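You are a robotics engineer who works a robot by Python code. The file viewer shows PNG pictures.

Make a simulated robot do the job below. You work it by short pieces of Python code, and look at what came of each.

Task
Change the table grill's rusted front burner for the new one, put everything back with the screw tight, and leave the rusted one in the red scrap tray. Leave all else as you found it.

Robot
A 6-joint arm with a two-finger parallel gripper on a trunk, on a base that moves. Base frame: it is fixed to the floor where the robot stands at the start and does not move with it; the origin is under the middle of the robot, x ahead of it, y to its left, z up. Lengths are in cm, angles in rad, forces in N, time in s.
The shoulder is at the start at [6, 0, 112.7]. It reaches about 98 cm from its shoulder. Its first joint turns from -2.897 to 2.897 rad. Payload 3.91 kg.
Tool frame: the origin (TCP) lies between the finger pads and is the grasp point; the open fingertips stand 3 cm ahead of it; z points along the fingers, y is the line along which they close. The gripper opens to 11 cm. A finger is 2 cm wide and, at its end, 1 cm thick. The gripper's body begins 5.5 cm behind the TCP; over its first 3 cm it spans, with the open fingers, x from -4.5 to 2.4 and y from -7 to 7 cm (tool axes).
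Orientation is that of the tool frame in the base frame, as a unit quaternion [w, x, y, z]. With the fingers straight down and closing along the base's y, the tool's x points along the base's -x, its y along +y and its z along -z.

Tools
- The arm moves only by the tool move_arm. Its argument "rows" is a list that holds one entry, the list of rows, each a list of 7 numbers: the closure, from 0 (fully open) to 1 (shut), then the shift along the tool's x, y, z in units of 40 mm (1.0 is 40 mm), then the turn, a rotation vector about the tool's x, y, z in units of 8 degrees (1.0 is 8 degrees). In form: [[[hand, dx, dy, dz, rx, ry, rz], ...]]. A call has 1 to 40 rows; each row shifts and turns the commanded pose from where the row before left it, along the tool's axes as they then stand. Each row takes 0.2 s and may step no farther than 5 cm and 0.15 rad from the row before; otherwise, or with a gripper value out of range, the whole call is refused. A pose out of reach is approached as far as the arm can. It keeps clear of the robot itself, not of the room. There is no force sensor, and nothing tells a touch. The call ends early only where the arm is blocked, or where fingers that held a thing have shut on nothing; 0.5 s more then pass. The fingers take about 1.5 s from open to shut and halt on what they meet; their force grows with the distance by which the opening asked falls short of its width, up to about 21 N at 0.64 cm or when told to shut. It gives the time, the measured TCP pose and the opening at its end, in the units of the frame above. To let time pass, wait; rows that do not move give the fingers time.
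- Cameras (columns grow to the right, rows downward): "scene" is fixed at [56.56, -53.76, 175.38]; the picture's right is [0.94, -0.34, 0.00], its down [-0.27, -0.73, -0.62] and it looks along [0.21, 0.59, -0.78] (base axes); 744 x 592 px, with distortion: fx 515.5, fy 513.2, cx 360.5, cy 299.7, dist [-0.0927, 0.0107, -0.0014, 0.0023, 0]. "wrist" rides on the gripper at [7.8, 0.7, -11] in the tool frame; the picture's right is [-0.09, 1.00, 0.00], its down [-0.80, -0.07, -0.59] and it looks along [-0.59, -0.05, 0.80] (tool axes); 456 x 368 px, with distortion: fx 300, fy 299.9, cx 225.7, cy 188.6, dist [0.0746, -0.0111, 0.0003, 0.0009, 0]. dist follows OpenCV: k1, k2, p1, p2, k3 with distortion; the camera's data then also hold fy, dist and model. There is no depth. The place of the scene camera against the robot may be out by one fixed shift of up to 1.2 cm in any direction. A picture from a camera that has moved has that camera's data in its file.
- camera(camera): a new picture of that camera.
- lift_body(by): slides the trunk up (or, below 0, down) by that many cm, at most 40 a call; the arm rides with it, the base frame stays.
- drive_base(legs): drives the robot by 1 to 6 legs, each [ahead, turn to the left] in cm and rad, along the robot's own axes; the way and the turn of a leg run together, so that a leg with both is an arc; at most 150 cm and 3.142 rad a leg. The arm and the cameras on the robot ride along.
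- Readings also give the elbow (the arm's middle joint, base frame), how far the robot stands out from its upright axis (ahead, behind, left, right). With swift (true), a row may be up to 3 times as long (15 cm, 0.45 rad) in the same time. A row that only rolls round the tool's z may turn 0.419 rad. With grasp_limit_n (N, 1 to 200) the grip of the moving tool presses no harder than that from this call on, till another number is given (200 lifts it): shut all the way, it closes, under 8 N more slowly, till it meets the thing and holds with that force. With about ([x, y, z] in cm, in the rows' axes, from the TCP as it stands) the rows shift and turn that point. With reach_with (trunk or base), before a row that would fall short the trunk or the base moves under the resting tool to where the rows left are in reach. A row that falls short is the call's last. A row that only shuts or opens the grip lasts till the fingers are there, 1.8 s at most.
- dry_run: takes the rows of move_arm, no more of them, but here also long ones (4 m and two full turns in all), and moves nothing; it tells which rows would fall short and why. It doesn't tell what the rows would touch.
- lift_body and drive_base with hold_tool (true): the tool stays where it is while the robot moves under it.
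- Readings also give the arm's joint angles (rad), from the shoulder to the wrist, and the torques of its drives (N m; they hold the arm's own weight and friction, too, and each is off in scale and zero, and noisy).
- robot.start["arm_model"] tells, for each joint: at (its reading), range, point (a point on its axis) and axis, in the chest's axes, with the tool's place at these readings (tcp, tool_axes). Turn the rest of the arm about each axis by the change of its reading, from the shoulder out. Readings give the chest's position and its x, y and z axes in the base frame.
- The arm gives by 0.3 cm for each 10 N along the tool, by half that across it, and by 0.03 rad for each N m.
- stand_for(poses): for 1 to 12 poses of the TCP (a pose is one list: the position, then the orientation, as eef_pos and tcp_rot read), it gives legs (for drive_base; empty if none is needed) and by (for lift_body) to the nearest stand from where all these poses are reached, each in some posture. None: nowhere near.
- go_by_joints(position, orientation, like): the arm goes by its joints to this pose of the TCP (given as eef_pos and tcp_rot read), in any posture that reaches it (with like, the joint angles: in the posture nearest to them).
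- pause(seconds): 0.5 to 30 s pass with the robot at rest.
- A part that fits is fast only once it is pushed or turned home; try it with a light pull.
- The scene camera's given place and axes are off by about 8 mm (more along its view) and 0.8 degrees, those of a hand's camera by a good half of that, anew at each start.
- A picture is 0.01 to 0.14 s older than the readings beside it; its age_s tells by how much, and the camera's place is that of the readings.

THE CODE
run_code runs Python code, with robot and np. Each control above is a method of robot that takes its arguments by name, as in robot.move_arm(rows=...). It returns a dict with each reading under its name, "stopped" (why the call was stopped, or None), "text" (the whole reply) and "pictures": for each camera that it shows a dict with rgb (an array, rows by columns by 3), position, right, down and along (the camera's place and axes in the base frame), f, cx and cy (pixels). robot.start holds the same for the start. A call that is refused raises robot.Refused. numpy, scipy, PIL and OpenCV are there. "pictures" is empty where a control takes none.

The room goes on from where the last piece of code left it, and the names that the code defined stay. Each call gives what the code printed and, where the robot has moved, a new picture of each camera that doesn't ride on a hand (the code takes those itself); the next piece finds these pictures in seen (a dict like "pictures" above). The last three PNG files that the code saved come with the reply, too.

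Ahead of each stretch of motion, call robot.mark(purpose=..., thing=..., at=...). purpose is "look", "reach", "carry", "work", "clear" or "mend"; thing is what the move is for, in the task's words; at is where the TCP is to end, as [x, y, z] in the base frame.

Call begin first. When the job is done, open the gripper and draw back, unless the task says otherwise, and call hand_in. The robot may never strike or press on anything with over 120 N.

Request:
begin()

```text
The code runs in /workdir/runs/start0.
t: 0.0
eef_pos: [41.53, -1.11, 111.54]
tcp_rot: [0.001, 0.0, 1.0, 0.001]
opening: 10.99
joint angles: [0.031, 0.017, 0.0, 2.238, 0.0, 0.887, -0.031]
joint torques: [0.4, -10.02, 0.38, -6.74, -0.13, 0.12, -0.05]
elbow: [10.41, -0.14, 152.64]
trunk travel left (down, up): [-55.2, 5.8]
robot x, y, heading: [0.06, 0.29, 0.004]
stands out: [46.2, 26.0, 26.3, 26.3]
chest position: [-0.0, 0.01, 112.68]
chest axes: [[1.0, 0.0, -0.0001], [0.0, 1.0, 0.0], [0.0001, 0.0, 1.0]]
at 0 s; pictures: scene
```

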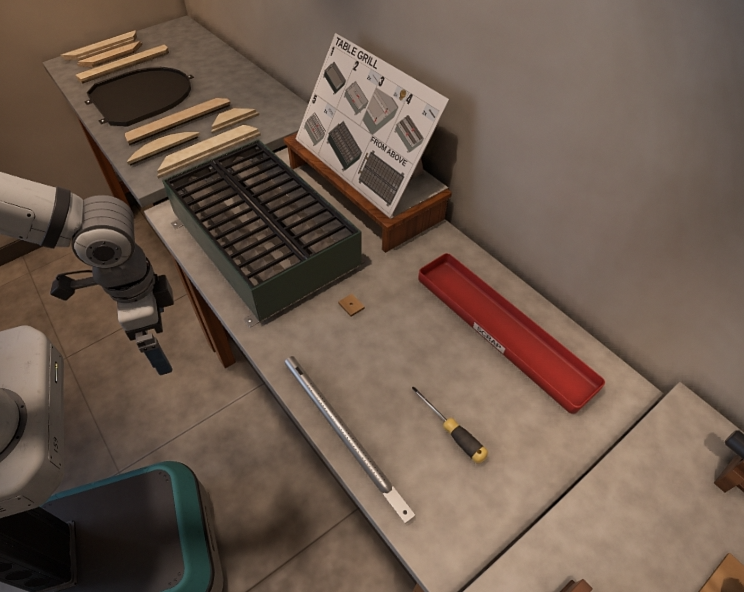

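```python
import numpy as np, cv2
from PIL import Image
s=robot.start
print({k:v for k,v in s.items() if k not in('pictures',)})
p=s['pictures']['scene']
print({k:v for k,v in p.items() if k!='rgb'})
im=Image.fromarray(p['rgb'])
im.crop((280,20,470,230)).resize((1140,1260),Image.LANCZOS).save('a.png')
im.crop((140,120,400,340)).resize((1300,1100),Image.LANCZOS).save('b.png')
w=robot.camera(camera='wrist')
print(w['text'])
pw=w['pictures']['wrist']
print({k:v for k,v in pw.items() if k!='rgb'})
Image.fromarray(pw['rgb']).resize((912,736),Image.LANCZOS).save('c.png')
```

```text
{'stopped': None, 'text': 't: 0.0\neef_pos: [41.53, -1.11, 111.54]\ntcp_rot: [0.001, 0.0, 1.0, 0.001]\nopening: 10.99\njoint angles: [0.031, 0.017, 0.0, 2.238, 0.0, 0.887, -0.031]\njoint torques: [0.4, -10.02, 0.38, -6.74, -0.13, 0.12, -0.05]\nelbow: [10.41, -0.14, 152.64]\ntrunk travel left (down, up): [-55.2, 5.8]\nrobot x, y, heading: [0.06, 0.29, 0.004]\nstands out: [46.2, 26.0, 26.3, 26.3]\nchest position: [-0.0, 0.01, 112.68]\nchest axes: [[1.0, 0.0, -0.0001], [0.0, 1.0, 0.0], [0.0001, 0.0, 1.0]]', 't': 0.0, 'eef_pos': [41.53, -1.11, 111.54], 'tcp_rot': [0.001, 0.0, 1.0, 0.001], 'opening': 10.99, 'joint angles': [0.031, 0.017, 0.0, 2.238, 0.0, 0.887, -0.031], 'joint torques': [0.4, -10.02, 0.38, -6.74, -0.13, 0.12, -0.05], 'elbow': [10.41, -0.14, 152.64], 'trunk travel left (down, up)': [-55.2, 5.8], 'robot x, y, heading': [0.06, 0.29, 0.004], 'stands out': [46.2, 26.0, 26.3, 26.3], 'chest position': [-0.0, 0.01, 112.68], 'chest axes': [[1.0, 0.0, -0.0001], [0.0, 1.0, 0.0], [0.0001, 0.0, 1.0]], 'arm_model': {'at': [0.03089, 0.01833, 0.0, 2.23734, 0.0, 0.88593, -0.03072], 'range': [[-2.86234, 2.86234], [-1.46608, 2.05949], [0.0, 0.0], [0.03491, 2.56563], [-2.86234, 2.86234], [-2.00713, 2.00713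], [-3.00197, 3.00197]], 'point': [[5.99, 0.0, -15.98], [5.99, 0.0, 0.02], [6.21, -0.01, 12.01], [10.5, -0.14, 39.94], [22.06, -0.5, 35.38], [41.54, -1.1, 19.47], [41.54, -1.1, 12.47]], 'axis': [[0.0001, 0.0, -1.0], [0.0308, 0.9995, 0.0], [0.0, 0.0, 0.0], [0.0308, 0.9995, 0.0], [0.7742, -0.0239, -0.6325], [0.0308, 0.9995, 0.0], [0.0001, 0.0, -1.0]], 'slides': [False, False, False, False, False, False, False], 'tcp': [41.54, -1.1, -1.03], 'tool_axes': [[-1.0, 0.0, -0.0001], [0.0, 1.0, 0.0], [0.0001, 0.0, -1.0]]}}
{'position': array([ 56.56, -53.76, 175.38]), 'right': array([ 0.9393, -0.3431,  0.    ]), 'down': array([-0.2682, -0.7342, -0.6237]), 'along': array([ 0.214 ,  0.5858, -0.7817]), 'f': 515.5, 'cx': 360.5, 'cy': 299.7, 'fy': 513.2, 'dist': array([-0.0927,  0.0107, -0.0014,  0.0023,  0.    ]), 'model': 'radial', 'age_s': 0.083}
taken
{'position': array([ 33.81,  -0.42, 122.64]), 'right': array([8.670e-02, 9.962e-01, 2.000e-04]), 'down': array([ 0.8011, -0.0699,  0.5945]), 'along': array([ 0.5922, -0.0514, -0.8041]), 'f': 300.0, 'cx': 225.7, 'cy': 188.6, 'fy': 299.9, 'dist': array([ 0.0746, -0.0111,  0.0003,  0.0009,  0.    ]), 'model': 'radial', 'age_s': 0.033}
at 0 s; pictures: a.png, b.png, c.png
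```

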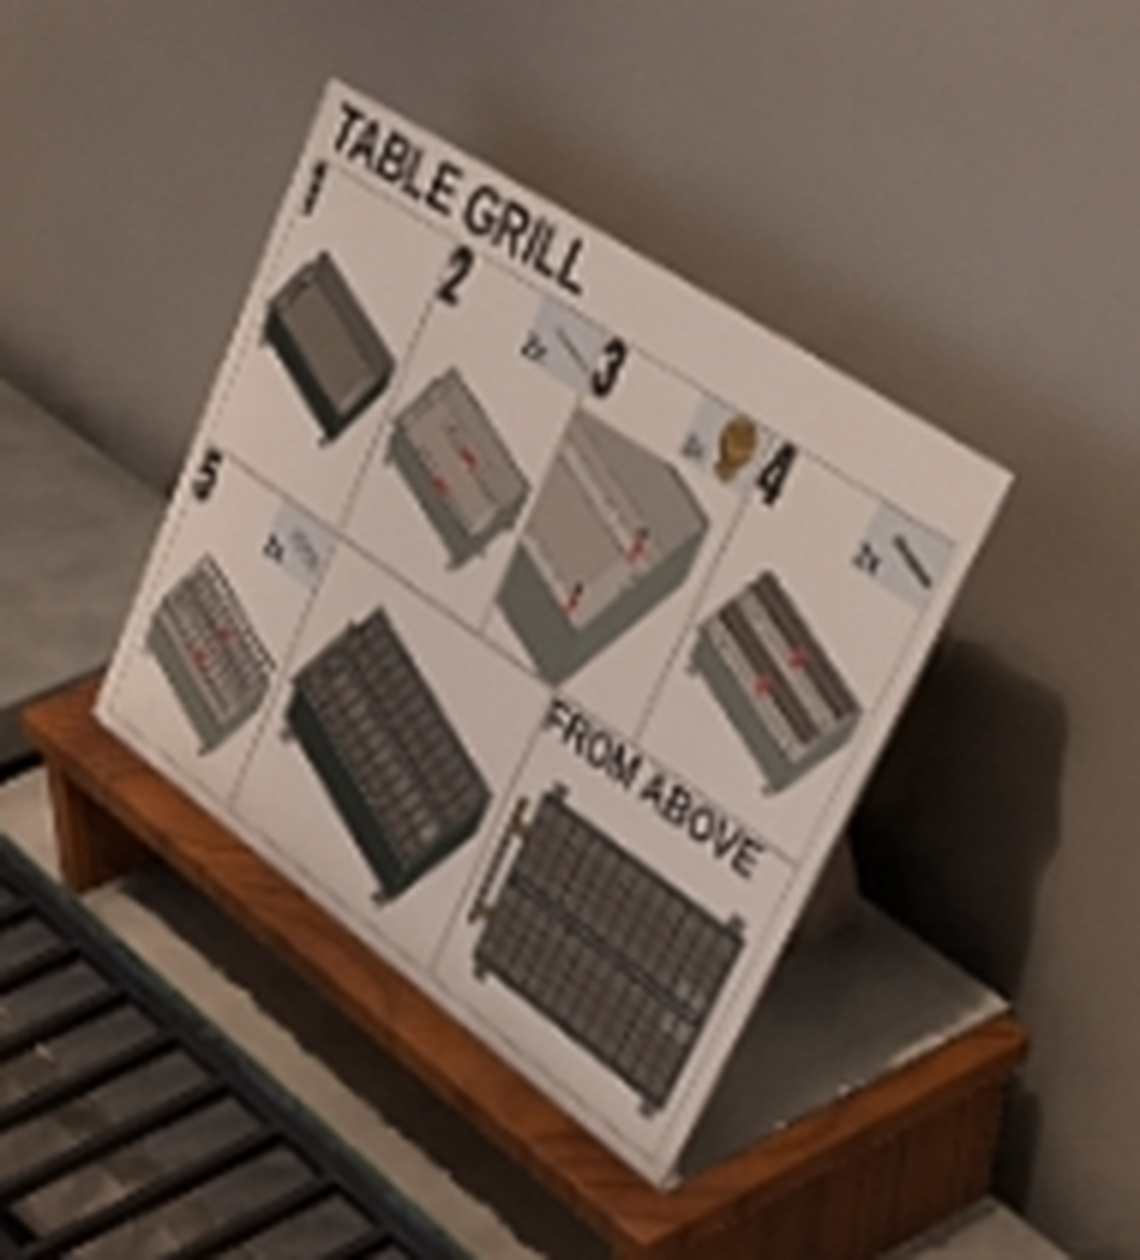

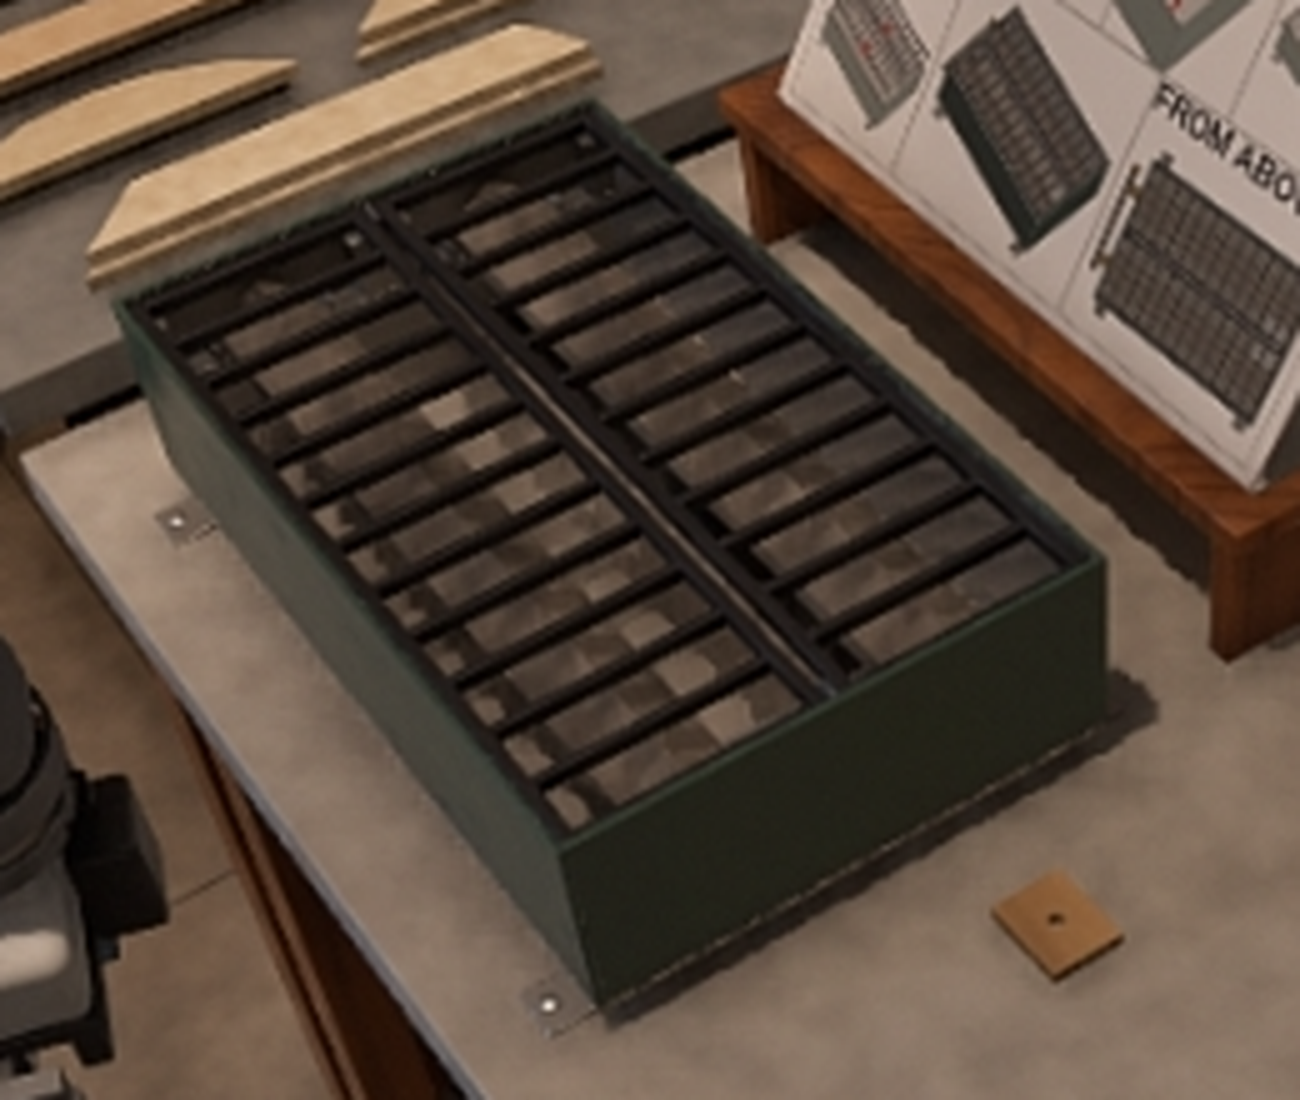

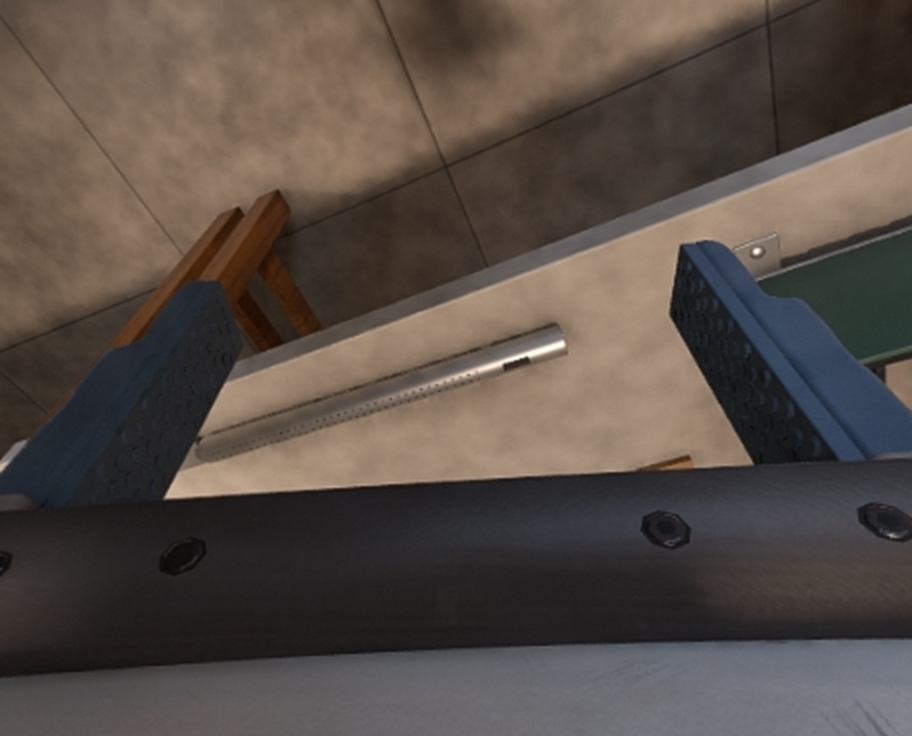

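```python
from scipy.spatial.transform import Rotation as Rot
from scipy.optimize import least_squares
def K(p): return np.array([[p['f'],0,p['cx']],[0,p.get('fy',p['f']),p['cy']],[0,0,1.]])
def Rc(p):
    M=np.array([p['right'],p['down'],p['along']],float).T
    u,_,vt=np.linalg.svd(M); return u@vt
def ray(p,u,v):
    x=cv2.undistortPointsIter(np.array([[[u,v]]],float),K(p),np.array(p['dist'],float),None,None,(3,50,1e-9))[0,0]
    d=Rc(p)@np.array([x[0],x[1],1]); return np.array(p['position'],float),d/np.linalg.norm(d)
def onz(p,u,v,z):
    o,d=ray(p,u,v); return o+d*(z-o[2])/d[2]
def proj(p,X):
    X=np.atleast_2d(np.array(X,float)); c=(X-np.array(p['position']))@Rc(p)
    return cv2.projectPoints(c,np.zeros(3),np.zeros(3),K(p),np.array(p['dist'],float))[0][:,0]
def tri(obs):
    A=np.zeros((3,3));b=np.zeros(3)
    for p,u,v in obs:
        o,d=ray(p,u,v);M=np.eye(3)-np.outer(d,d);A+=M;b+=M@o
    X=np.linalg.solve(A,b)
    return X,[round(float(np.linalg.norm(np.cross(X-ray(p,u,v)[0],ray(p,u,v)[1]))),2) for p,u,v in obs]
from PIL import ImageDraw
def crop(p,box,sc,name,pts=None,grid=10,gain=1.0,gamma=1.0):
    a=p['rgb'] if isinstance(p,dict) else p
    if gain!=1 or gamma!=1: a=(np.clip(gain*(a/255.)**gamma,0,1)*255).astype(np.uint8)
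    x0,y0,x1,y1=box
    im=Image.fromarray(a).crop(box).resize((int((x1-x0)*sc),int((y1-y0)*sc)),Image.BICUBIC)
    d=ImageDraw.Draw(im)
    if grid:
        for x in range(-(-x0//grid)*grid,x1,grid):
            X=(x-x0+.5)*sc; d.line([X,0,X,8],fill=(255,255,0)); d.text((X+2,8),str(x),fill=(255,255,0))
        for y in range(-(-y0//grid)*grid,y1,grid):
            Y=(y-y0+.5)*sc; d.line([0,Y,8,Y],fill=(255,255,0)); d.text((10,Y-5),str(y),fill=(255,255,0))
    if pts is not None:
        for u,v in pts:
            X=(u-x0+.5)*sc;Y=(v-y0+.5)*sc
            d.line([X-5,Y,X+5,Y],fill=(0,255,255));d.line([X,Y-5,X,Y+5],fill=(0,255,255))
    im.save(name)
np.set_printoptions(precision=3,suppress=True)
S0=p;W0=pw
crop(S0,(230,280,400,410),7,'a.png')
crop(S0,(360,370,510,540),7,'b.png')
crop(W0,(220,90,456,250),5,'c.png')
```

```text
at 0 s; pictures: a.png, b.png, c.png
```

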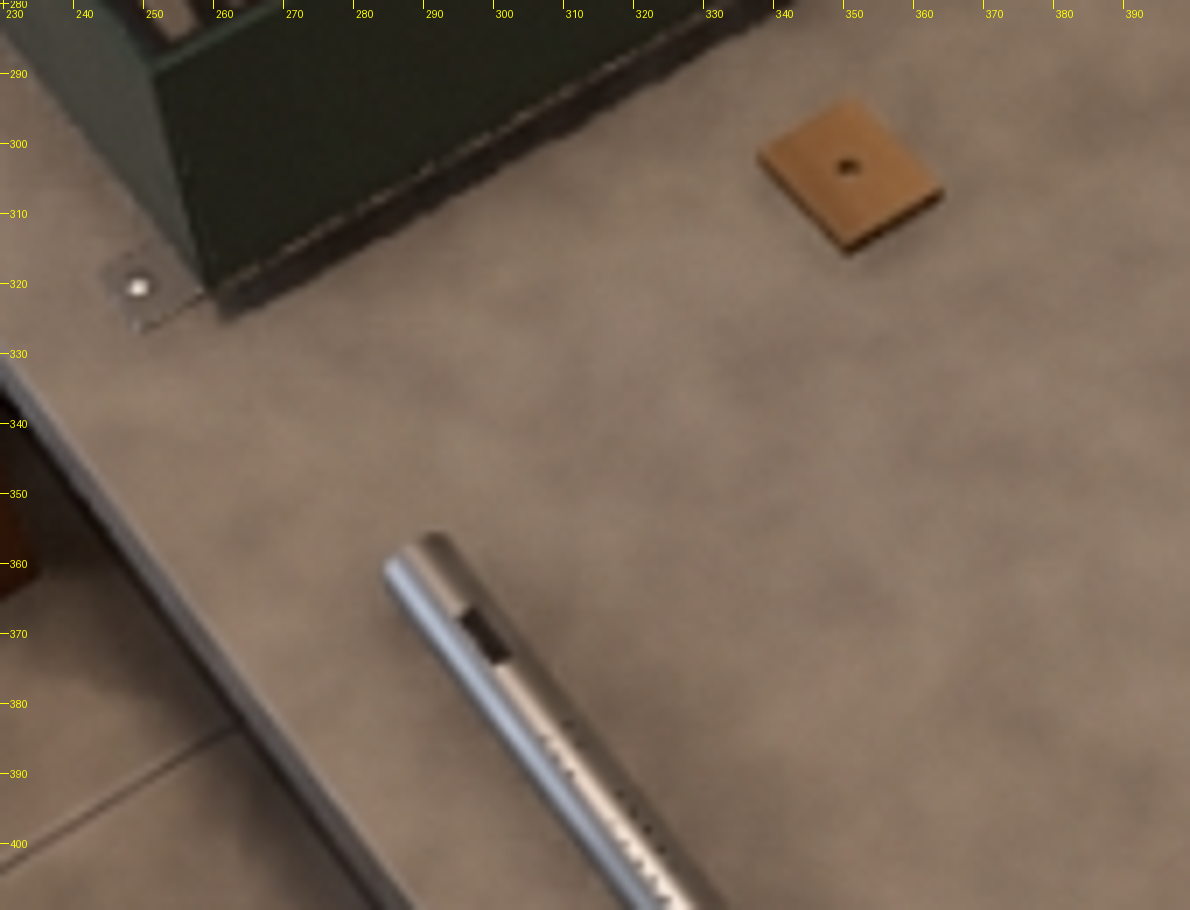

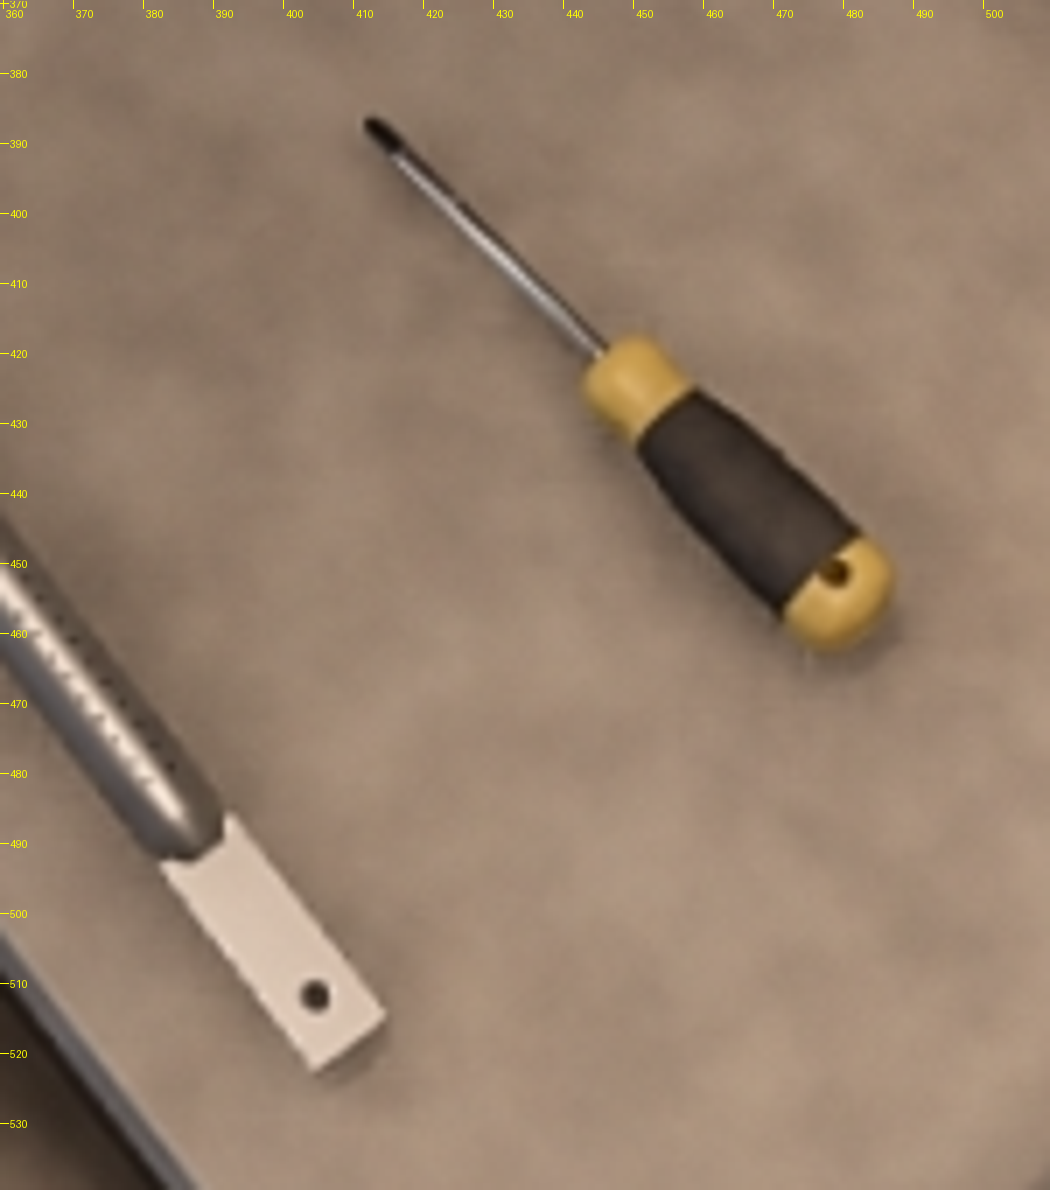

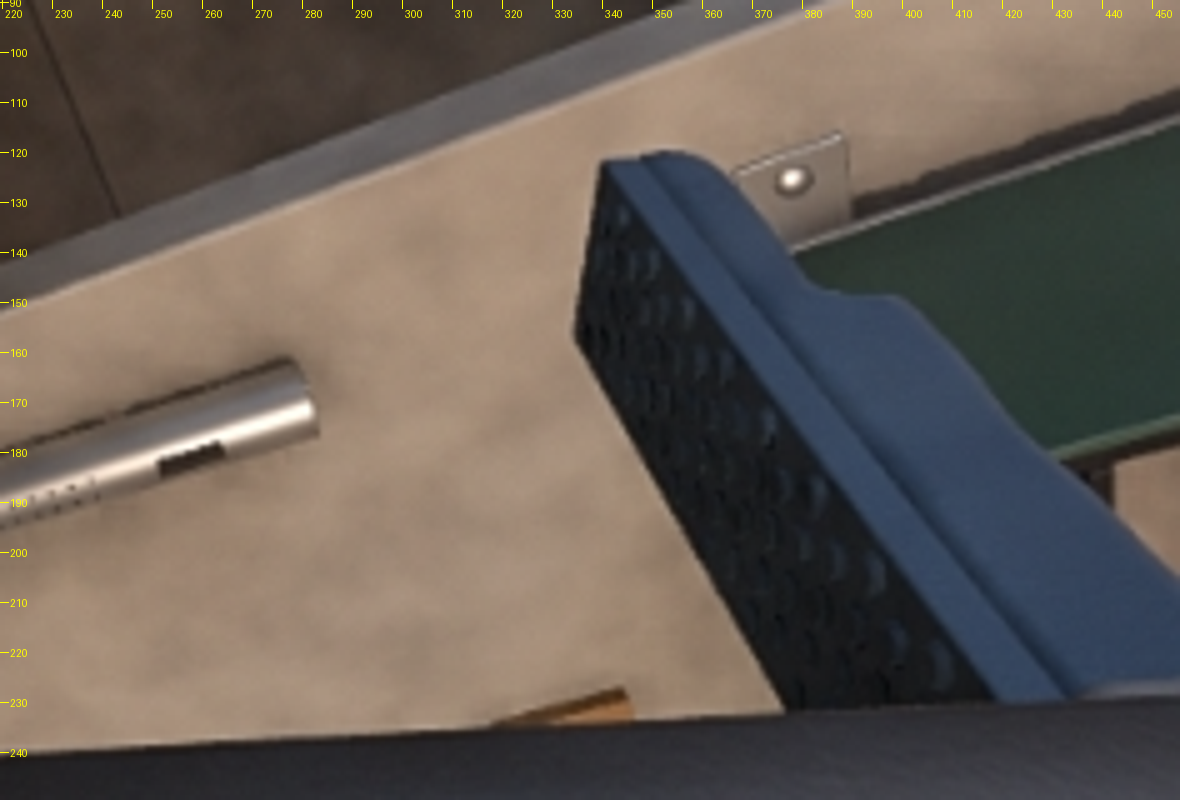

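```python
print(tri([(S0,249.3,320.5),(W0,378,125.3)]))
print(tri([(S0,298.8,370.3),(W0,257.7,181.3)]))
print(tri([(S0,337.6,301.5),(W0,344.5,228.5)]))
zt=tri([(S0,249.3,320.5),(W0,378,125.3)])[0][2]-0.3
for n,(u,v,h) in dict(tabfr=(249.3,320.5,.3),tabfl=(175,224,.3),boxFR=(259,321,0),boxBR=(361,264,0),blk=(350.7,303.3,1),bur0=(288,358,1),burhole=(404.6,511.8,1),sdtip=(412,386.5,1),sdend=(484,460,1.5),
  tr1=(418,271,2),tr2=(448,252,2),tr3=(606,381,2),tr4=(574,411,2),edge1=(144,211,0),edge2=(428,591,0),corner=(663,391,0),edge3=(462,590,0),shelf=(385,252,0),shelf2=(448,219,0)).items():
    print(n,onz(S0,u,v,zt+h))
for h in (8,9,10,11):
    print(h,[onz(S0,u,v,zt+h) for u,v in [(251.7,289.7),(360.5,231),(258,139.5),(162.5,180)]])
```

```text
(array([56.364, 21.646, 78.463]), [0.24, 0.24])
(array([63.254,  2.657, 81.674]), [0.35, 0.35])
(array([77.457, 19.293, 79.451]), [0.16, 0.16])
tabfr [56.461 21.925 78.463]
tabfl [43.954 61.858 78.463]
boxFR [58.59  21.233 78.163]
boxBR [87.315 30.064 78.163]
blk [80.338 18.116 79.163]
bur0 [62.278  8.349 79.163]
burhole [ 73.375 -30.997  79.163]
sdtip [85.021 -7.496 79.163]
sdend [ 91.437 -27.4    79.663]
tr1 [99.123 21.289 80.163]
tr2 [109.026  24.646  80.163]
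tr3 [124.199 -21.429  80.163]
tr4 [113.572 -24.925  80.163]
edge1 [35.989 71.07  78.163]
edge2 [ 72.037 -44.604  78.163]
corner [136.097 -27.488  78.163]
edge3 [ 77.52  -46.525  78.163]
shelf [94.654 31.917 78.163]
shelf2 [115.78   37.76   78.163]
8 [array([58.864, 24.266, 86.163]), array([88.497, 33.685, 86.163]), array([73.233, 81.625, 86.163]), array([43.754, 72.312, 86.163])]
9 [array([58.838, 23.391, 87.163]), array([88.139, 32.705, 87.163]), array([73.046, 80.107, 87.163]), array([43.898, 70.899, 87.163])]
10 [array([58.812, 22.517, 88.163]), array([87.781, 31.725, 88.163]), array([72.859, 78.59 , 88.163]), array([44.041, 69.486, 88.163])]
11 [array([58.786, 21.642, 89.163]), array([87.423, 30.745, 89.163]), array([72.673, 77.072, 89.163]), array([44.185, 68.073, 89.163])]
at 0 s; pictures: none, as the robot has not moved
```

```python
TH=np.radians(17.3)
U=np.array([np.cos(TH),np.sin(TH),0]);V=np.array([-np.sin(TH),np.cos(TH),0]);Z=np.array([0,0,1.])
B=np.array([U,V,Z]).T
def T2B(u,v=None,z=None): return B@(np.array([u,v,z],float) if v is not None else np.array(u,float))
def B2T(X): return np.array(X,float)@B
am=robot.start['arm_model']
AT=np.array(am['at']);RG=np.array(am['range']);PT=np.array(am['point']);AX=np.array(am['axis'])
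def fk(q,pts=False):
    R=np.eye(3);t=np.zeros(3);P=[]
    for i in range(7):
        P.append(R@PT[i]+t)
        if i==2: continue
        Ri=Rot.from_rotvec(AX[i]/np.linalg.norm(AX[i])*(q[i]-AT[i])).as_matrix()
        t=t+R@(PT[i]-Ri@PT[i]);R=R@Ri
    out=(R@np.array(am['tcp'])+t,R@np.array(am['tool_axes']).T)
    return out+(P,) if pts else out
IDX=[0,1,3,4,5,6]
def ik(p,R,chest,q0=None,lim=True):
    cp,cR=chest; pl=cR.T@(p-cp);Rl=cR.T@R
    q0=AT.copy() if q0 is None else np.array(q0,float)
    def f(x):
        q=np.zeros(7);q[IDX]=x;a,b=fk(q)
        return np.r_[a-pl,30*Rot.from_matrix(b.T@Rl).as_rotvec()]
    if lim: r=least_squares(f,np.clip(q0[IDX],RG[IDX,0]+1e-3,RG[IDX,1]-1e-3),bounds=(RG[IDX,0],RG[IDX,1]))
    else: r=least_squares(f,q0[IDX])
    q=np.zeros(7);q[IDX]=r.x
    return q,float(np.linalg.norm(r.fun))
def Rz(a): return Rot.from_rotvec([0,0,a]).as_matrix()
RD=np.diag([-1.,1,-1])
def Rdown(yaw_deg=0,pitch_deg=0):
    # yaw 0: camera on robot side, closing along v; pitch>0 tips the fingers toward tool +x (camera side)
    return Rz(TH+np.radians(yaw_deg))@RD@Rot.from_rotvec([0,np.radians(pitch_deg),0]).as_matrix()
print(B2T(Rdown(-90,70).T))
for bu,bv,cz in [(27,-17,112.7),(29,-17,112.7),(27,-20,112.7)]:
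    ch=(T2B(bu,bv,cz),Rz(TH));print(bu,bv,cz)
    for n,pp,R in [('grate',(70,27,91),Rdown()),('grate hi',(68,27,110),Rdown()),('park',(86,27,95),Rdown()),('burner',(70,27,85),Rdown(90)),('burner',(70,27,85),Rdown(-90)),('new',(61.5,-31,81.5),Rdown(90)),('new',(61.5,-31,81.5),Rdown(-90)),('newhi',(61.5,-31,93),Rdown(90)),('tray',(105,-33,82),Rdown(90)),('sd',(79,-50,80.7),Rdown(-90,70)),('screw',(70,6,101),Rdown(0))]:
        print('  ',n,*ik(T2B(pp),R,ch))
```

```text
[[-0.     0.342  0.94 ]
 [ 1.     0.     0.   ]
 [-0.     0.94  -0.342]]
27 -17 112.7
   grate [-0.871  0.799  0.     1.663  0.     0.679  0.872] 2.426936065316618e-14
   grate hi [-0.899  0.498  0.     1.606  0.     1.038  0.899] 8.330474589330285e-15
   park [-0.693  0.985  0.     1.139  0.     1.018  0.693] 3.657704311270994e-14
   burner [-0.871  0.911  0.     1.646  0.     0.585 -0.699] 2.2331334385443942e-14
   burner [-0.871  0.911  0.     1.646  0.     0.585  2.442] 2.339999569408543e-14
   new [ 0.456  0.758  0.     2.445  0.001 -0.061 -2.028] 2.2887067735760562e-14
   new [ 0.456  0.758  0.     2.445  0.001 -0.061  1.114] 1.0859189655404568e-10
   newhi [ 0.456  0.388  0.     2.495 -0.     0.258 -2.027] 2.053660321981249e-14
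   tray [ 0.219  1.35   0.     0.746 -0.     1.046 -1.789] 2.2180003988324088e-14
   sd [0.849 1.536 0.    0.79  0.703 1.853 0.525] 2.4747228488742168e-14
   screw [-0.556  0.373  0.     2.116  0.     0.653  0.556] 5.3651562976861995e-11
29 -17 112.7
   grate [-0.899  0.777  0.     1.712  0.     0.653  0.899] 4.282935435589283e-14
   grate hi [-0.927  0.471  0.     1.652  0.     1.02   0.927] 1.841764916961562e-14
   park [-0.712  0.944  0.     1.222  0.     0.975  0.712] 2.847723513362502e-14
   burner [-0.899  0.891  0.     1.695  0.     0.556 -0.672] 2.9721753715656006e-14
   burner [-0.899  0.891  0.     1.695  0.     0.556  2.47 ] 3.322299043616683e-14
   new [ 0.486  0.757  0.     2.493  0.    -0.108 -2.057] 6.369574609920892e-12
   new [ 0.486  0.757  0.     2.493  0.    -0.108  1.085] 3.8554239046324166e-11
   newhi [ 0.486  0.368  0.     2.545 -0.     0.229 -2.056] 5.544679127962031e-13
   tray [ 0.225  1.277  0.     0.907 -0.     0.958 -1.795] 4.787133817332043e-11
   sd [0.871 1.494 0.    0.891 0.674 1.818 0.474] 1.3955186539166029e-14
   screw [-0.581  0.342  0.     2.168  0.     0.632  0.581] 4.882750981937679e-12
27 -20 112.7
   grate [-0.904  0.841  0.     1.571  0.     0.73   0.904] 2.6247500301458043e-14
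   grate hi [-0.93   0.554  0.     1.512  0.     1.076  0.931] 3.6268131286561444e-14
   park [-0.725  1.042  0.     1.021  0.     1.079  0.725] 8.278735414472989e-13
   burner [-0.904  0.949  0.     1.553  0.     0.639 -0.667] 1.6712108857514077e-13
   burner [-0.904  0.949  0.     1.554  0.     0.639  2.475] 2.3855217212992247e-14
   new [ 0.368  0.757  0.     2.477  0.    -0.093 -1.939] 3.8508657708968827e-13
   new [ 0.368  0.757  0.     2.477  0.    -0.093  1.202] 1.6163476314829344e-11
   newhi [ 0.368  0.374  0.     2.529 -0.     0.238 -1.939] 2.0493010907075055e-12
   tray [ 0.179  1.326  0.     0.799 -0.     1.017 -1.749] 3.0880318825401955e-14
   sd [0.82  1.469 0.    0.953 0.713 1.767 0.477] 3.223461323374421e-11
   screw [-0.612  0.403  0.     2.064  0.     0.675  0.612] 1.5329762789113282e-14
at 0 s; pictures: none, as the robot has not moved
```

```python
for cz in (98,104):
  for bu,bv in [(25,-17),(27,-13),(27,-17),(29,-10),(29,-13)]:
    ch=(T2B(bu,bv,cz),Rz(TH));print(bu,bv,cz)
    for n,pp,R in [('new',(61.5,-29,81.5),Rdown(90)),('newhi',(61.5,-29,90),Rdown(90)),('tray',(105,-31,82),Rdown(90)),('sd',(79,-50,80.7),Rdown(-90,70))]:
        q,e=ik(T2B(pp),R,ch);print('  ',n,q,round(e,2),'elbow z',round(fk(q,True)[2][3][2]+cz,1))
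```

```text
25 -17 98
   new [ 0.375  0.306  0.     2.459 -0.     0.377 -1.945] 0.0 elbow z 135.0
   newhi [ 0.375  0.087  0.     2.4   -0.     0.655 -1.945] 0.0 elbow z 137.5
   tray [ 0.187  1.203  0.     0.642 -0.     1.297 -1.758] 0.0 elbow z 108.9
   sd [0.828 1.251 0.    0.966 0.745 1.924 0.613] 0.0 elbow z 107.0
27 -13 98
   new [ 0.511  0.305  0.     2.462 -0.     0.375 -2.082] 0.0 elbow z 135.0
   newhi [ 0.511  0.085  0.     2.402 -0.     0.654 -2.082] 0.0 elbow z 137.6
   tray [ 0.245  1.147  0.     0.756 -0.     1.238 -1.816] 0.0 elbow z 111.0
   sd [0.885 1.309 0.    0.84  0.716 2.007 0.625] 0.0 elbow z 104.7
27 -17 98
   new [ 0.398  0.279  0.     2.511 -0.     0.352 -1.969] 0.0 elbow z 135.4
   newhi [ 0.398  0.047  0.     2.45  -0.     0.645 -1.969] 0.0 elbow z 137.8
   tray [ 0.192  1.11   0.     0.832 -0.     1.199 -1.763] 0.0 elbow z 112.4
   sd [0.849 1.213 0.    1.053 0.716 1.899 0.566] 0.0 elbow z 108.5
29 -10 98
   new [ 0.622  0.304  0.     2.464 -0.     0.374 -2.192] 0.0 elbow z 135.1
   newhi [ 0.622  0.083  0.     2.404 -0.     0.654 -2.192] 0.0 elbow z 137.6
   tray [ 0.291  1.1    0.     0.854 -0.     1.188 -1.862] 0.0 elbow z 112.8
   sd [0.933 1.305 0.    0.839 0.681 2.007 0.597] 1.16 elbow z 104.9
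29 -13 98
   new [ 0.543  0.279  0.     2.511 -0.     0.352 -2.113] 0.0 elbow z 135.4
   newhi [ 0.543  0.048  0.     2.449 -0.     0.645 -2.113] 0.0 elbow z 137.8
   tray [ 0.252  1.069  0.     0.916 -0.     1.157 -1.822] 0.0 elbow z 113.9
   sd [0.907 1.266 0.    0.934 0.683 1.979 0.574] 0.0 elbow z 106.4
25 -17 104
   new [ 0.375  0.486  0.     2.464 -0.     0.191 -1.945] 0.0 elbow z 137.6
   newhi [ 0.375  0.236  0.     2.448 -0.     0.458 -1.945] 0.0 elbow z 142.0
   tray [ 0.187  1.276  0.     0.656 -0.     1.21  -1.758] 0.0 elbow z 112.0
   sd [0.828 1.371 0.    0.886 0.735 1.895 0.585] 0.0 elbow z 108.2
27 -13 104
   new [ 0.511  0.486  0.     2.467 -0.     0.189 -2.082] 0.0 elbow z 137.6
   newhi [ 0.511  0.235  0.     2.45  -0.     0.457 -2.082] 0.0 elbow z 142.0
   tray [ 0.245  1.223  0.     0.767 -0.     1.152 -1.816] 0.0 elbow z 114.1
   sd [0.885 1.434 0.    0.744 0.707 1.985 0.604] 0.0 elbow z 105.7
27 -17 104
   new [ 0.398  0.47   0.     2.517 -0.     0.155 -1.969] 0.0 elbow z 138.0
   newhi [ 0.398  0.205  0.     2.5   -0.     0.437 -1.969] 0.0 elbow z 142.4
   tray [ 0.192  1.187  0.     0.842 -0.     1.112 -1.763] 0.0 elbow z 115.5
   sd [0.849 1.331 0.    0.98  0.706 1.865 0.535] 0.0 elbow z 109.9
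29 -10 104
   new [ 0.622  0.485  0.     2.469 -0.     0.188 -2.192] 0.0 elbow z 137.6
   newhi [ 0.622  0.233  0.     2.452 -0.     0.456 -2.192] 0.0 elbow z 142.1
   tray [ 0.291  1.177  0.     0.864 -0.     1.101 -1.862] 0.0 elbow z 115.9
   sd [0.933 1.445 0.    0.712 0.676 2.007 0.587] 0.77 elbow z 105.3
29 -13 104
   new [ 0.543  0.47   0.     2.516 -0.     0.156 -2.113] 0.0 elbow z 138.0
   newhi [ 0.543  0.205  0.     2.499 -0.     0.438 -2.113] 0.0 elbow z 142.4
   tray [ 0.252  1.148  0.     0.925 -0.     1.069 -1.822] 0.0 elbow z 117.0
   sd [0.907 1.387 0.    0.851 0.673 1.95  0.548] 0.0 elbow z 107.6
at 0 s; pictures: none, as the robot has not moved
```

```python
def arcs(legs,x=0,y=0,h=0):
    for s,a in legs:
        c=s*np.sinc(a/2/np.pi); x+=c*np.cos(h+a/2);y+=c*np.sin(h+a/2);h+=a
    return np.array([x,y,h])
tg=T2B(26,-17,0);tg[2]=TH
r=least_squares(lambda x:arcs([(x[0],x[1]),(x[0],x[2])])-tg,[16,-.7,1])
legs=[[float(r.x[0]),float(r.x[1])],[float(r.x[0]),float(r.x[2])]];print(legs)
robot.mark(purpose='reach',thing='front grate of the table grill',at=T2B(67.5,-18,111.5).tolist())
last=robot.drive_base(legs=legs);print(last['text'])
def pose(r=None):
    r=r or last;q=r['tcp_rot'];return np.array(r['eef_pos']),Rot.from_quat([q[1],q[2],q[3],q[0]]).as_matrix()
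PICS={'W0':dict(W0,rd=robot.start)}
def snap(name,save='w.png',sc=2.5,gain=1,gamma=1):
    p=dict(robot.camera(camera='wrist')['pictures']['wrist']);p['rd']={k:v for k,v in last.items() if k!='pictures'};PICS[name]=p
    if save: crop(p,(0,0,456,270),sc,save,grid=20,gain=gain,gamma=gamma)
    return p
def ssnap(name):
    p=dict(robot.camera(camera='scene')['pictures']['scene']);p['rd']={k:v for k,v in last.items() if k!='pictures'};PICS[name]=p;return p
snap('W1');print(B2T(pose()[0]),last['pictures'].keys())
```

```text
[[16.07571816213581, -0.7035886642020153], [16.07571816213581, 1.0055306247970344]]
t: 5.1
eef_pos: [70.18, 1.64, 111.66]
tcp_rot: [0.001, -0.149, 0.989, 0.002]
opening: 10.99
joint angles: [0.033, 0.017, 0.0, 2.238, 0.005, 0.885, -0.037]
joint torques: [0.22, -10.15, 0.35, -6.68, -0.2, 0.16, 0.01]
elbow: [40.02, -6.31, 152.79]
trunk travel left (down, up): [-55.2, 5.8]
robot x, y, heading: [30.46, -9.36, 0.299]
stands out: [46.3, 26.0, 26.3, 26.3]
chest position: [30.34, -9.43, 112.64]
chest axes: [[0.956, 0.2934, -0.0006], [-0.2934, 0.956, -0.0005], [0.0004, 0.0006, 1.0]]
[ 67.493 -19.304 111.66 ] dict_keys([])
at 5 s; pictures: scene, w.png
```

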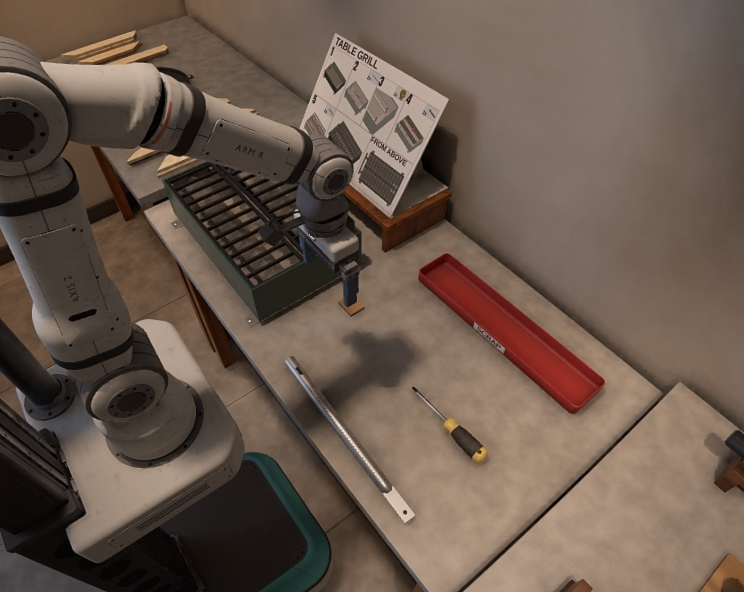

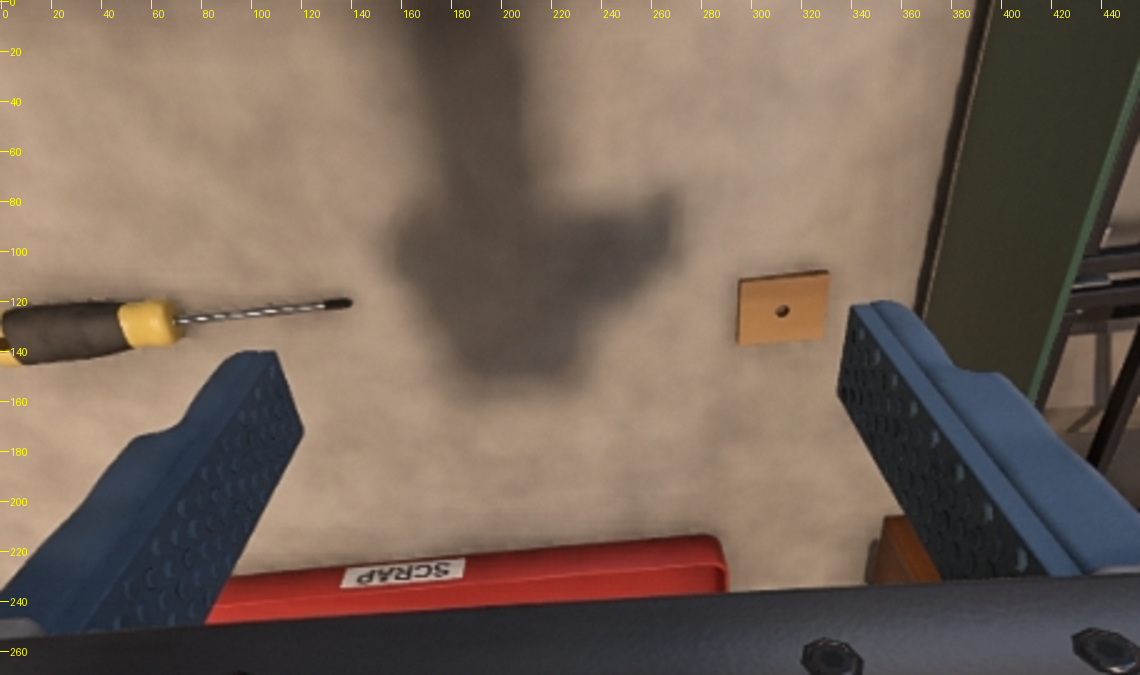

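```python
from scipy.spatial.transform import Slerp
cmd=list(pose());grip=0.0;LOG=[]
def chest(): 
    M=np.array(last['chest axes']).T;u,_,vt=np.linalg.svd(M);return np.array(last['chest position']),u@vt
def clo(w): return float(np.clip(1-w/11.,0,1))
def plan(wps,v=4.0,w=0.13,blend=3.0,ramp=2.0,start=None):
    # wps: (pos base, R or None, closure or None[, v])
    p0,R0=start or cmd
    P=[np.array(p0)];Rs=[R0];G=[grip];Vs=[]
    for x in wps:
        P.append(np.array(x[0],float));Rs.append(Rs[-1] if len(x)<2 or x[1] is None else x[1]);G.append(G[-1] if len(x)<3 or x[2] is None else x[2]);Vs.append(x[3] if len(x)>3 else v)
    n=len(wps);L=[np.linalg.norm(P[i+1]-P[i]) for i in range(n)]
    D=[max(L[i]/Vs[i],Rot.from_matrix(Rs[i].T@Rs[i+1]).magnitude()/w,1e-3) for i in range(n)]
    S=np.r_[0,np.cumsum(D)];sl=Slerp(S,Rot.from_matrix(Rs));P=np.array(P)
    def lin(s):
        s=min(max(s,0),S[-1]);return np.array([np.interp(s,S,P[:,k]) for k in range(3)]),sl(s)
    def mix(a,b,t): return a[0]*(1-t)+b[0]*t,a[1]*Rot.from_rotvec((a[1].inv()*b[1]).as_rotvec()*t)
    def at(s):
        for i in range(1,n):
            a=D[i-1]*min(.5,blend/max(L[i-1],1e-6));b=D[i]*min(.5,blend/max(L[i],1e-6))
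            if blend>0 and S[i]-a<s<S[i]+b:
                ts=np.linspace(0,1,101);t=np.interp(s,(1-ts)**2*(S[i]-a)+2*ts*(1-ts)*S[i]+ts**2*(S[i]+b),ts)
                return mix(mix(lin(S[i]-a),lin(S[i]),t),mix(lin(S[i]),lin(S[i]+b),t),t)
        return lin(s)
    N=max(1,int(np.ceil(S[-1])))
    while True:
        k=np.arange(N)+.5;sp=np.minimum(1,np.minimum(k,N-k)/ramp) if ramp>0 else np.ones(N)
        if sp.sum()>=S[-1]-1e-9:break
        N+=1
    ss=np.cumsum(sp)/sp.sum()*S[-1]
    return [(at(s)[0],at(s)[1].as_matrix(),float(np.interp(s,S,G))) for s in ss]
def torows(path,start=None):
    p,R=start or cmd;rows=[]
    for p1,R1,g in path:
        rows.append([float(np.clip(g,0,1))]+(R.T@(p1-p)/4).tolist()+(Rot.from_matrix(R.T@R1).as_rotvec()/np.radians(8)).tolist());p,R=p1,R1
    return rows
def check(path,every=1,show=False):
    q=np.array(last['joint angles']);Q=[];E=[]
    for p,R,g in path[::every]:
        q,e=ik(p,R,chest(),q);Q.append(q);E.append(e)
    Q=np.array(Q);print('rows',len(path),'maxerr',round(max(E),2),'\n min',Q.min(0),'\n max',Q.max(0),'\n step',np.abs(np.diff(Q,axis=0)).max(0) if len(Q)>1 else 0)
    if show: print(Q)
    return Q
def report():
    p,R=pose();print('t',last['t'],'stopped',last['stopped'],'tcp(T)',B2T(p),'err',B2T(p-cmd[0]),'rot err',B2T(Rot.from_matrix(R@cmd[1].T).as_rotvec()),'open',last['opening'],'\n  q',last['joint angles'],'tq',last['joint torques'],'chest z',last['chest position'][2])
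def run(path,quiet=False,**kw):
    global last,cmd,grip
    for i in range(0,len(path),40):
        seg=path[i:i+40];last=robot.move_arm(rows=[torows(seg)],**kw)
        cmd=[seg[-1][0],seg[-1][1]];grip=seg[-1][2];LOG.append((cmd,{k:v for k,v in last.items() if k!='pictures'}))
        if last['stopped']:
            print('STOPPED',last['text']);report();cmd=list(pose());return False
    if not quiet: report()
    return True
def go(wps,v=4.0,w=0.13,blend=3.0,ramp=2.0,**kw): return run(plan(wps,v,w,blend,ramp),**kw)
def hand(c,**kw): return run([(cmd[0],cmd[1],c)],**kw)
def mark(pu,th,at): robot.mark(purpose=pu,thing=th,at=[round(float(x),2) for x in at])
W1=PICS['W1']
print(B2T(tri([(S0,350.7,303.3),(W1,312.4,123.8)])[0]),B2T(tri([(S0,412,386.5),(W1,140.5,120.3)])[0]),B2T(tri([(W0,344.5,228.5),(W1,331,108.8)])[0]))
path=plan([(T2B(64,25,110),Rdown(),clo(9))]);check(path)
mark('reach','front grate',T2B(64,25,110))
run(path);print(last['pictures'].keys())
snap('G1',gamma=.7)
```

```text
[81.423 -6.799 79.155] [ 77.848 -32.903  80.212] [77.849 -4.941 80.949]
rows 14 maxerr 0.0 
 min [-0.938  0.008  0.     1.704 -0.     0.873 -0.012] 
 max [0.008 0.436 0.    2.251 0.005 1.001 0.934] 
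 step [0.105 0.059 0.    0.085 0.001 0.027 0.106]
t 8.3 stopped None tcp(T) [ 63.93   24.811 109.85 ] err [-0.07  -0.189 -0.15 ] rot err [-0.    -0.002 -0.005] open 9.17 
  q [-0.934, 0.436, 0.0, 1.709, -0.003, 0.998, 0.939] tq [0.37, -20.45, 0.38, -6.84, 0.0, 0.07, -0.02] chest z 112.64
dict_keys([])
at 8 s; pictures: scene, w.png
```

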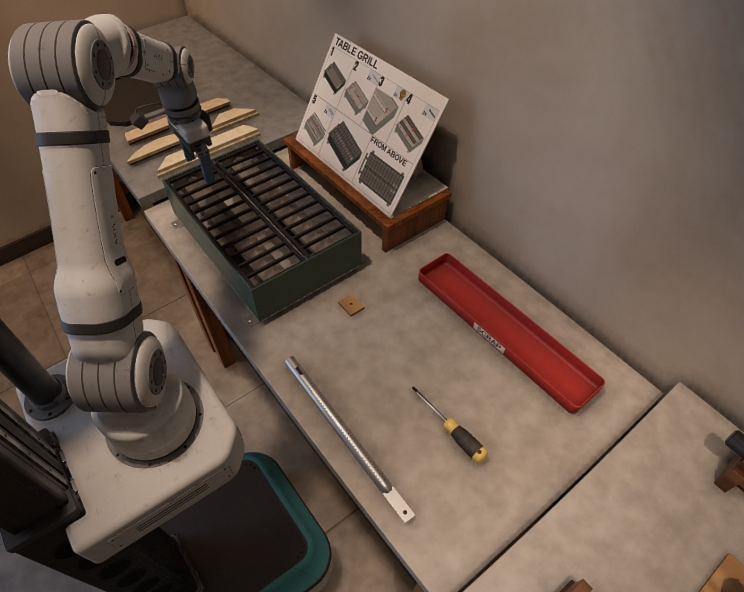

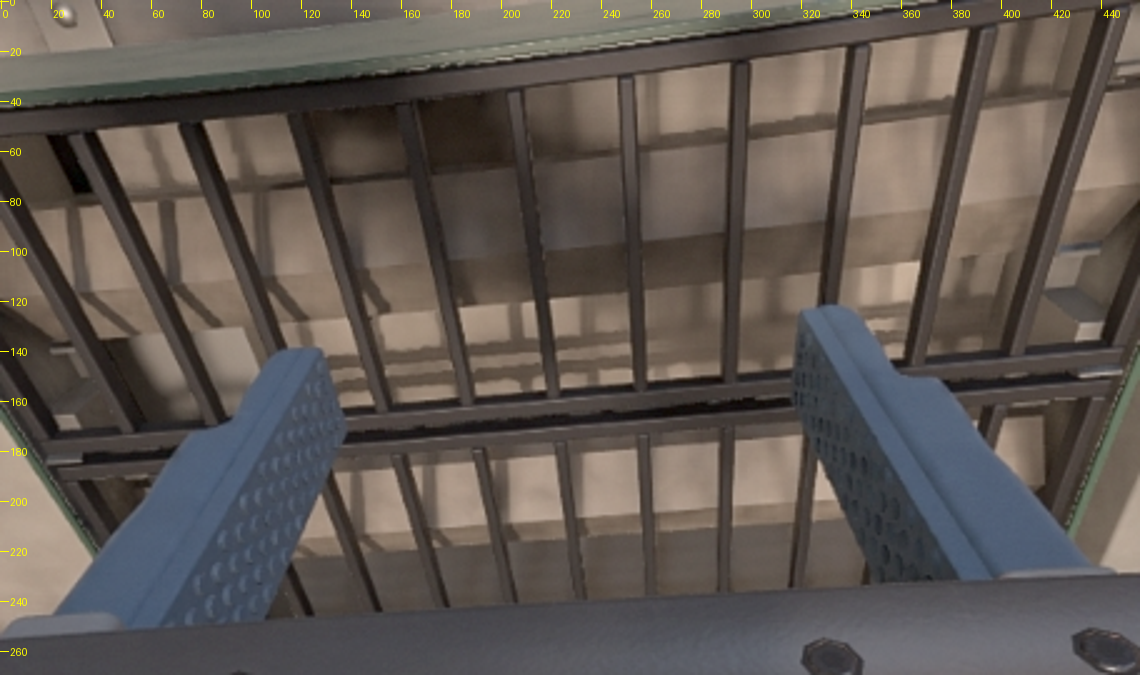

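```python
def he(p):
    a,R=pose(p['rd']);return R.T@(p['position']-a),R.T@Rc(p)
for k in ('W0','W1','G1'): print(he(PICS[k]))
def toolcam(p):
    t,R=he(p);return dict(p,position=t,right=R[:,0],down=R[:,1],along=R[:,2])
print(proj(toolcam(W1),[[1,5.5,3],[-1,5.5,3],[1,-5.5,3],[-1,-5.5,3]]))
def ortho(p,z,ur,vr,sc=20,name=None,gamma=1,gain=1,grid=2,pts=None):
    # picture: left = +v, up = +u
    us=ur[1]-(np.arange(int((ur[1]-ur[0])*sc))+.5)/sc;vs=vr[1]-(np.arange(int((vr[1]-vr[0])*sc))+.5)/sc
    UU,VV=np.meshgrid(us,vs,indexing='ij');X=np.stack([UU,VV,np.full_like(UU,z)],-1).reshape(-1,3)@B.T
    m=proj(p,X).reshape(len(us),len(vs),2).astype(np.float32)
    a=cv2.remap(p['rgb'],m[...,0],m[...,1],cv2.INTER_CUBIC)
    a=(np.clip(gain*(a/255.)**gamma,0,1)*255).astype(np.uint8)
    if name:
        im=Image.fromarray(a);d=ImageDraw.Draw(im)
        for v in np.arange(np.ceil(vr[0]/grid)*grid,vr[1],grid):
            x=(vr[1]-v)*sc;d.line([x,0,x,8],fill=(255,255,0));d.text((x+2,8),'%g'%v,fill=(255,255,0))
            for u in np.arange(np.ceil(ur[0]/grid)*grid,ur[1],grid): d.point((x,(ur[1]-u)*sc),fill=(255,255,0))
        for u in np.arange(np.ceil(ur[0]/grid)*grid,ur[1],grid):
            y=(ur[1]-u)*sc;d.line([0,y,8,y],fill=(255,255,0));d.text((10,y-5),'%g'%u,fill=(255,255,0))
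        for u,v in (pts or []):
            x=(vr[1]-v)*sc;y=(ur[1]-u)*sc;d.line([x-6,y,x+6,y],fill=(0,255,255));d.line([x,y-6,x,y+6],fill=(0,255,255))
        im.save(name)
    return a
G1=PICS['G1']
ortho(G1,89.3,(58,94),(0,54),22,'a.png',gamma=.7);ortho(S0,89.3,(58,94),(0,54),22,'b.png',gamma=.6)
crop(G1,(0,0,120,200),6,'c.png',gamma=.7)
print(B2T(tri([(G1,25.5,5.5),(W0,378,125.3)])[0]),B2T(tri([(G1,25.5,5.5),(S0,249.3,320.5)])[0]))
```

```text
(array([  7.698,   0.712, -11.114]), array([[-0.087, -0.802, -0.591],
       [ 0.996, -0.069, -0.053],
       [ 0.002, -0.593,  0.805]]))
(array([  7.691,   0.798, -11.037]), array([[-0.091, -0.802, -0.591],
       [ 0.996, -0.073, -0.054],
       [ 0.   , -0.593,  0.805]]))
(array([  7.849,   0.691, -11.116]), array([[-0.089, -0.801, -0.592],
       [ 0.996, -0.07 , -0.055],
       [ 0.003, -0.595,  0.804]]))
[[333.112 121.688]
 [328.35  156.792]
 [115.781 140.069]
 [127.131 172.508]]
[58.422  2.915 80.992] [59.176  2.556 80.621]
at 8 s; pictures: a.png, b.png, c.png
```

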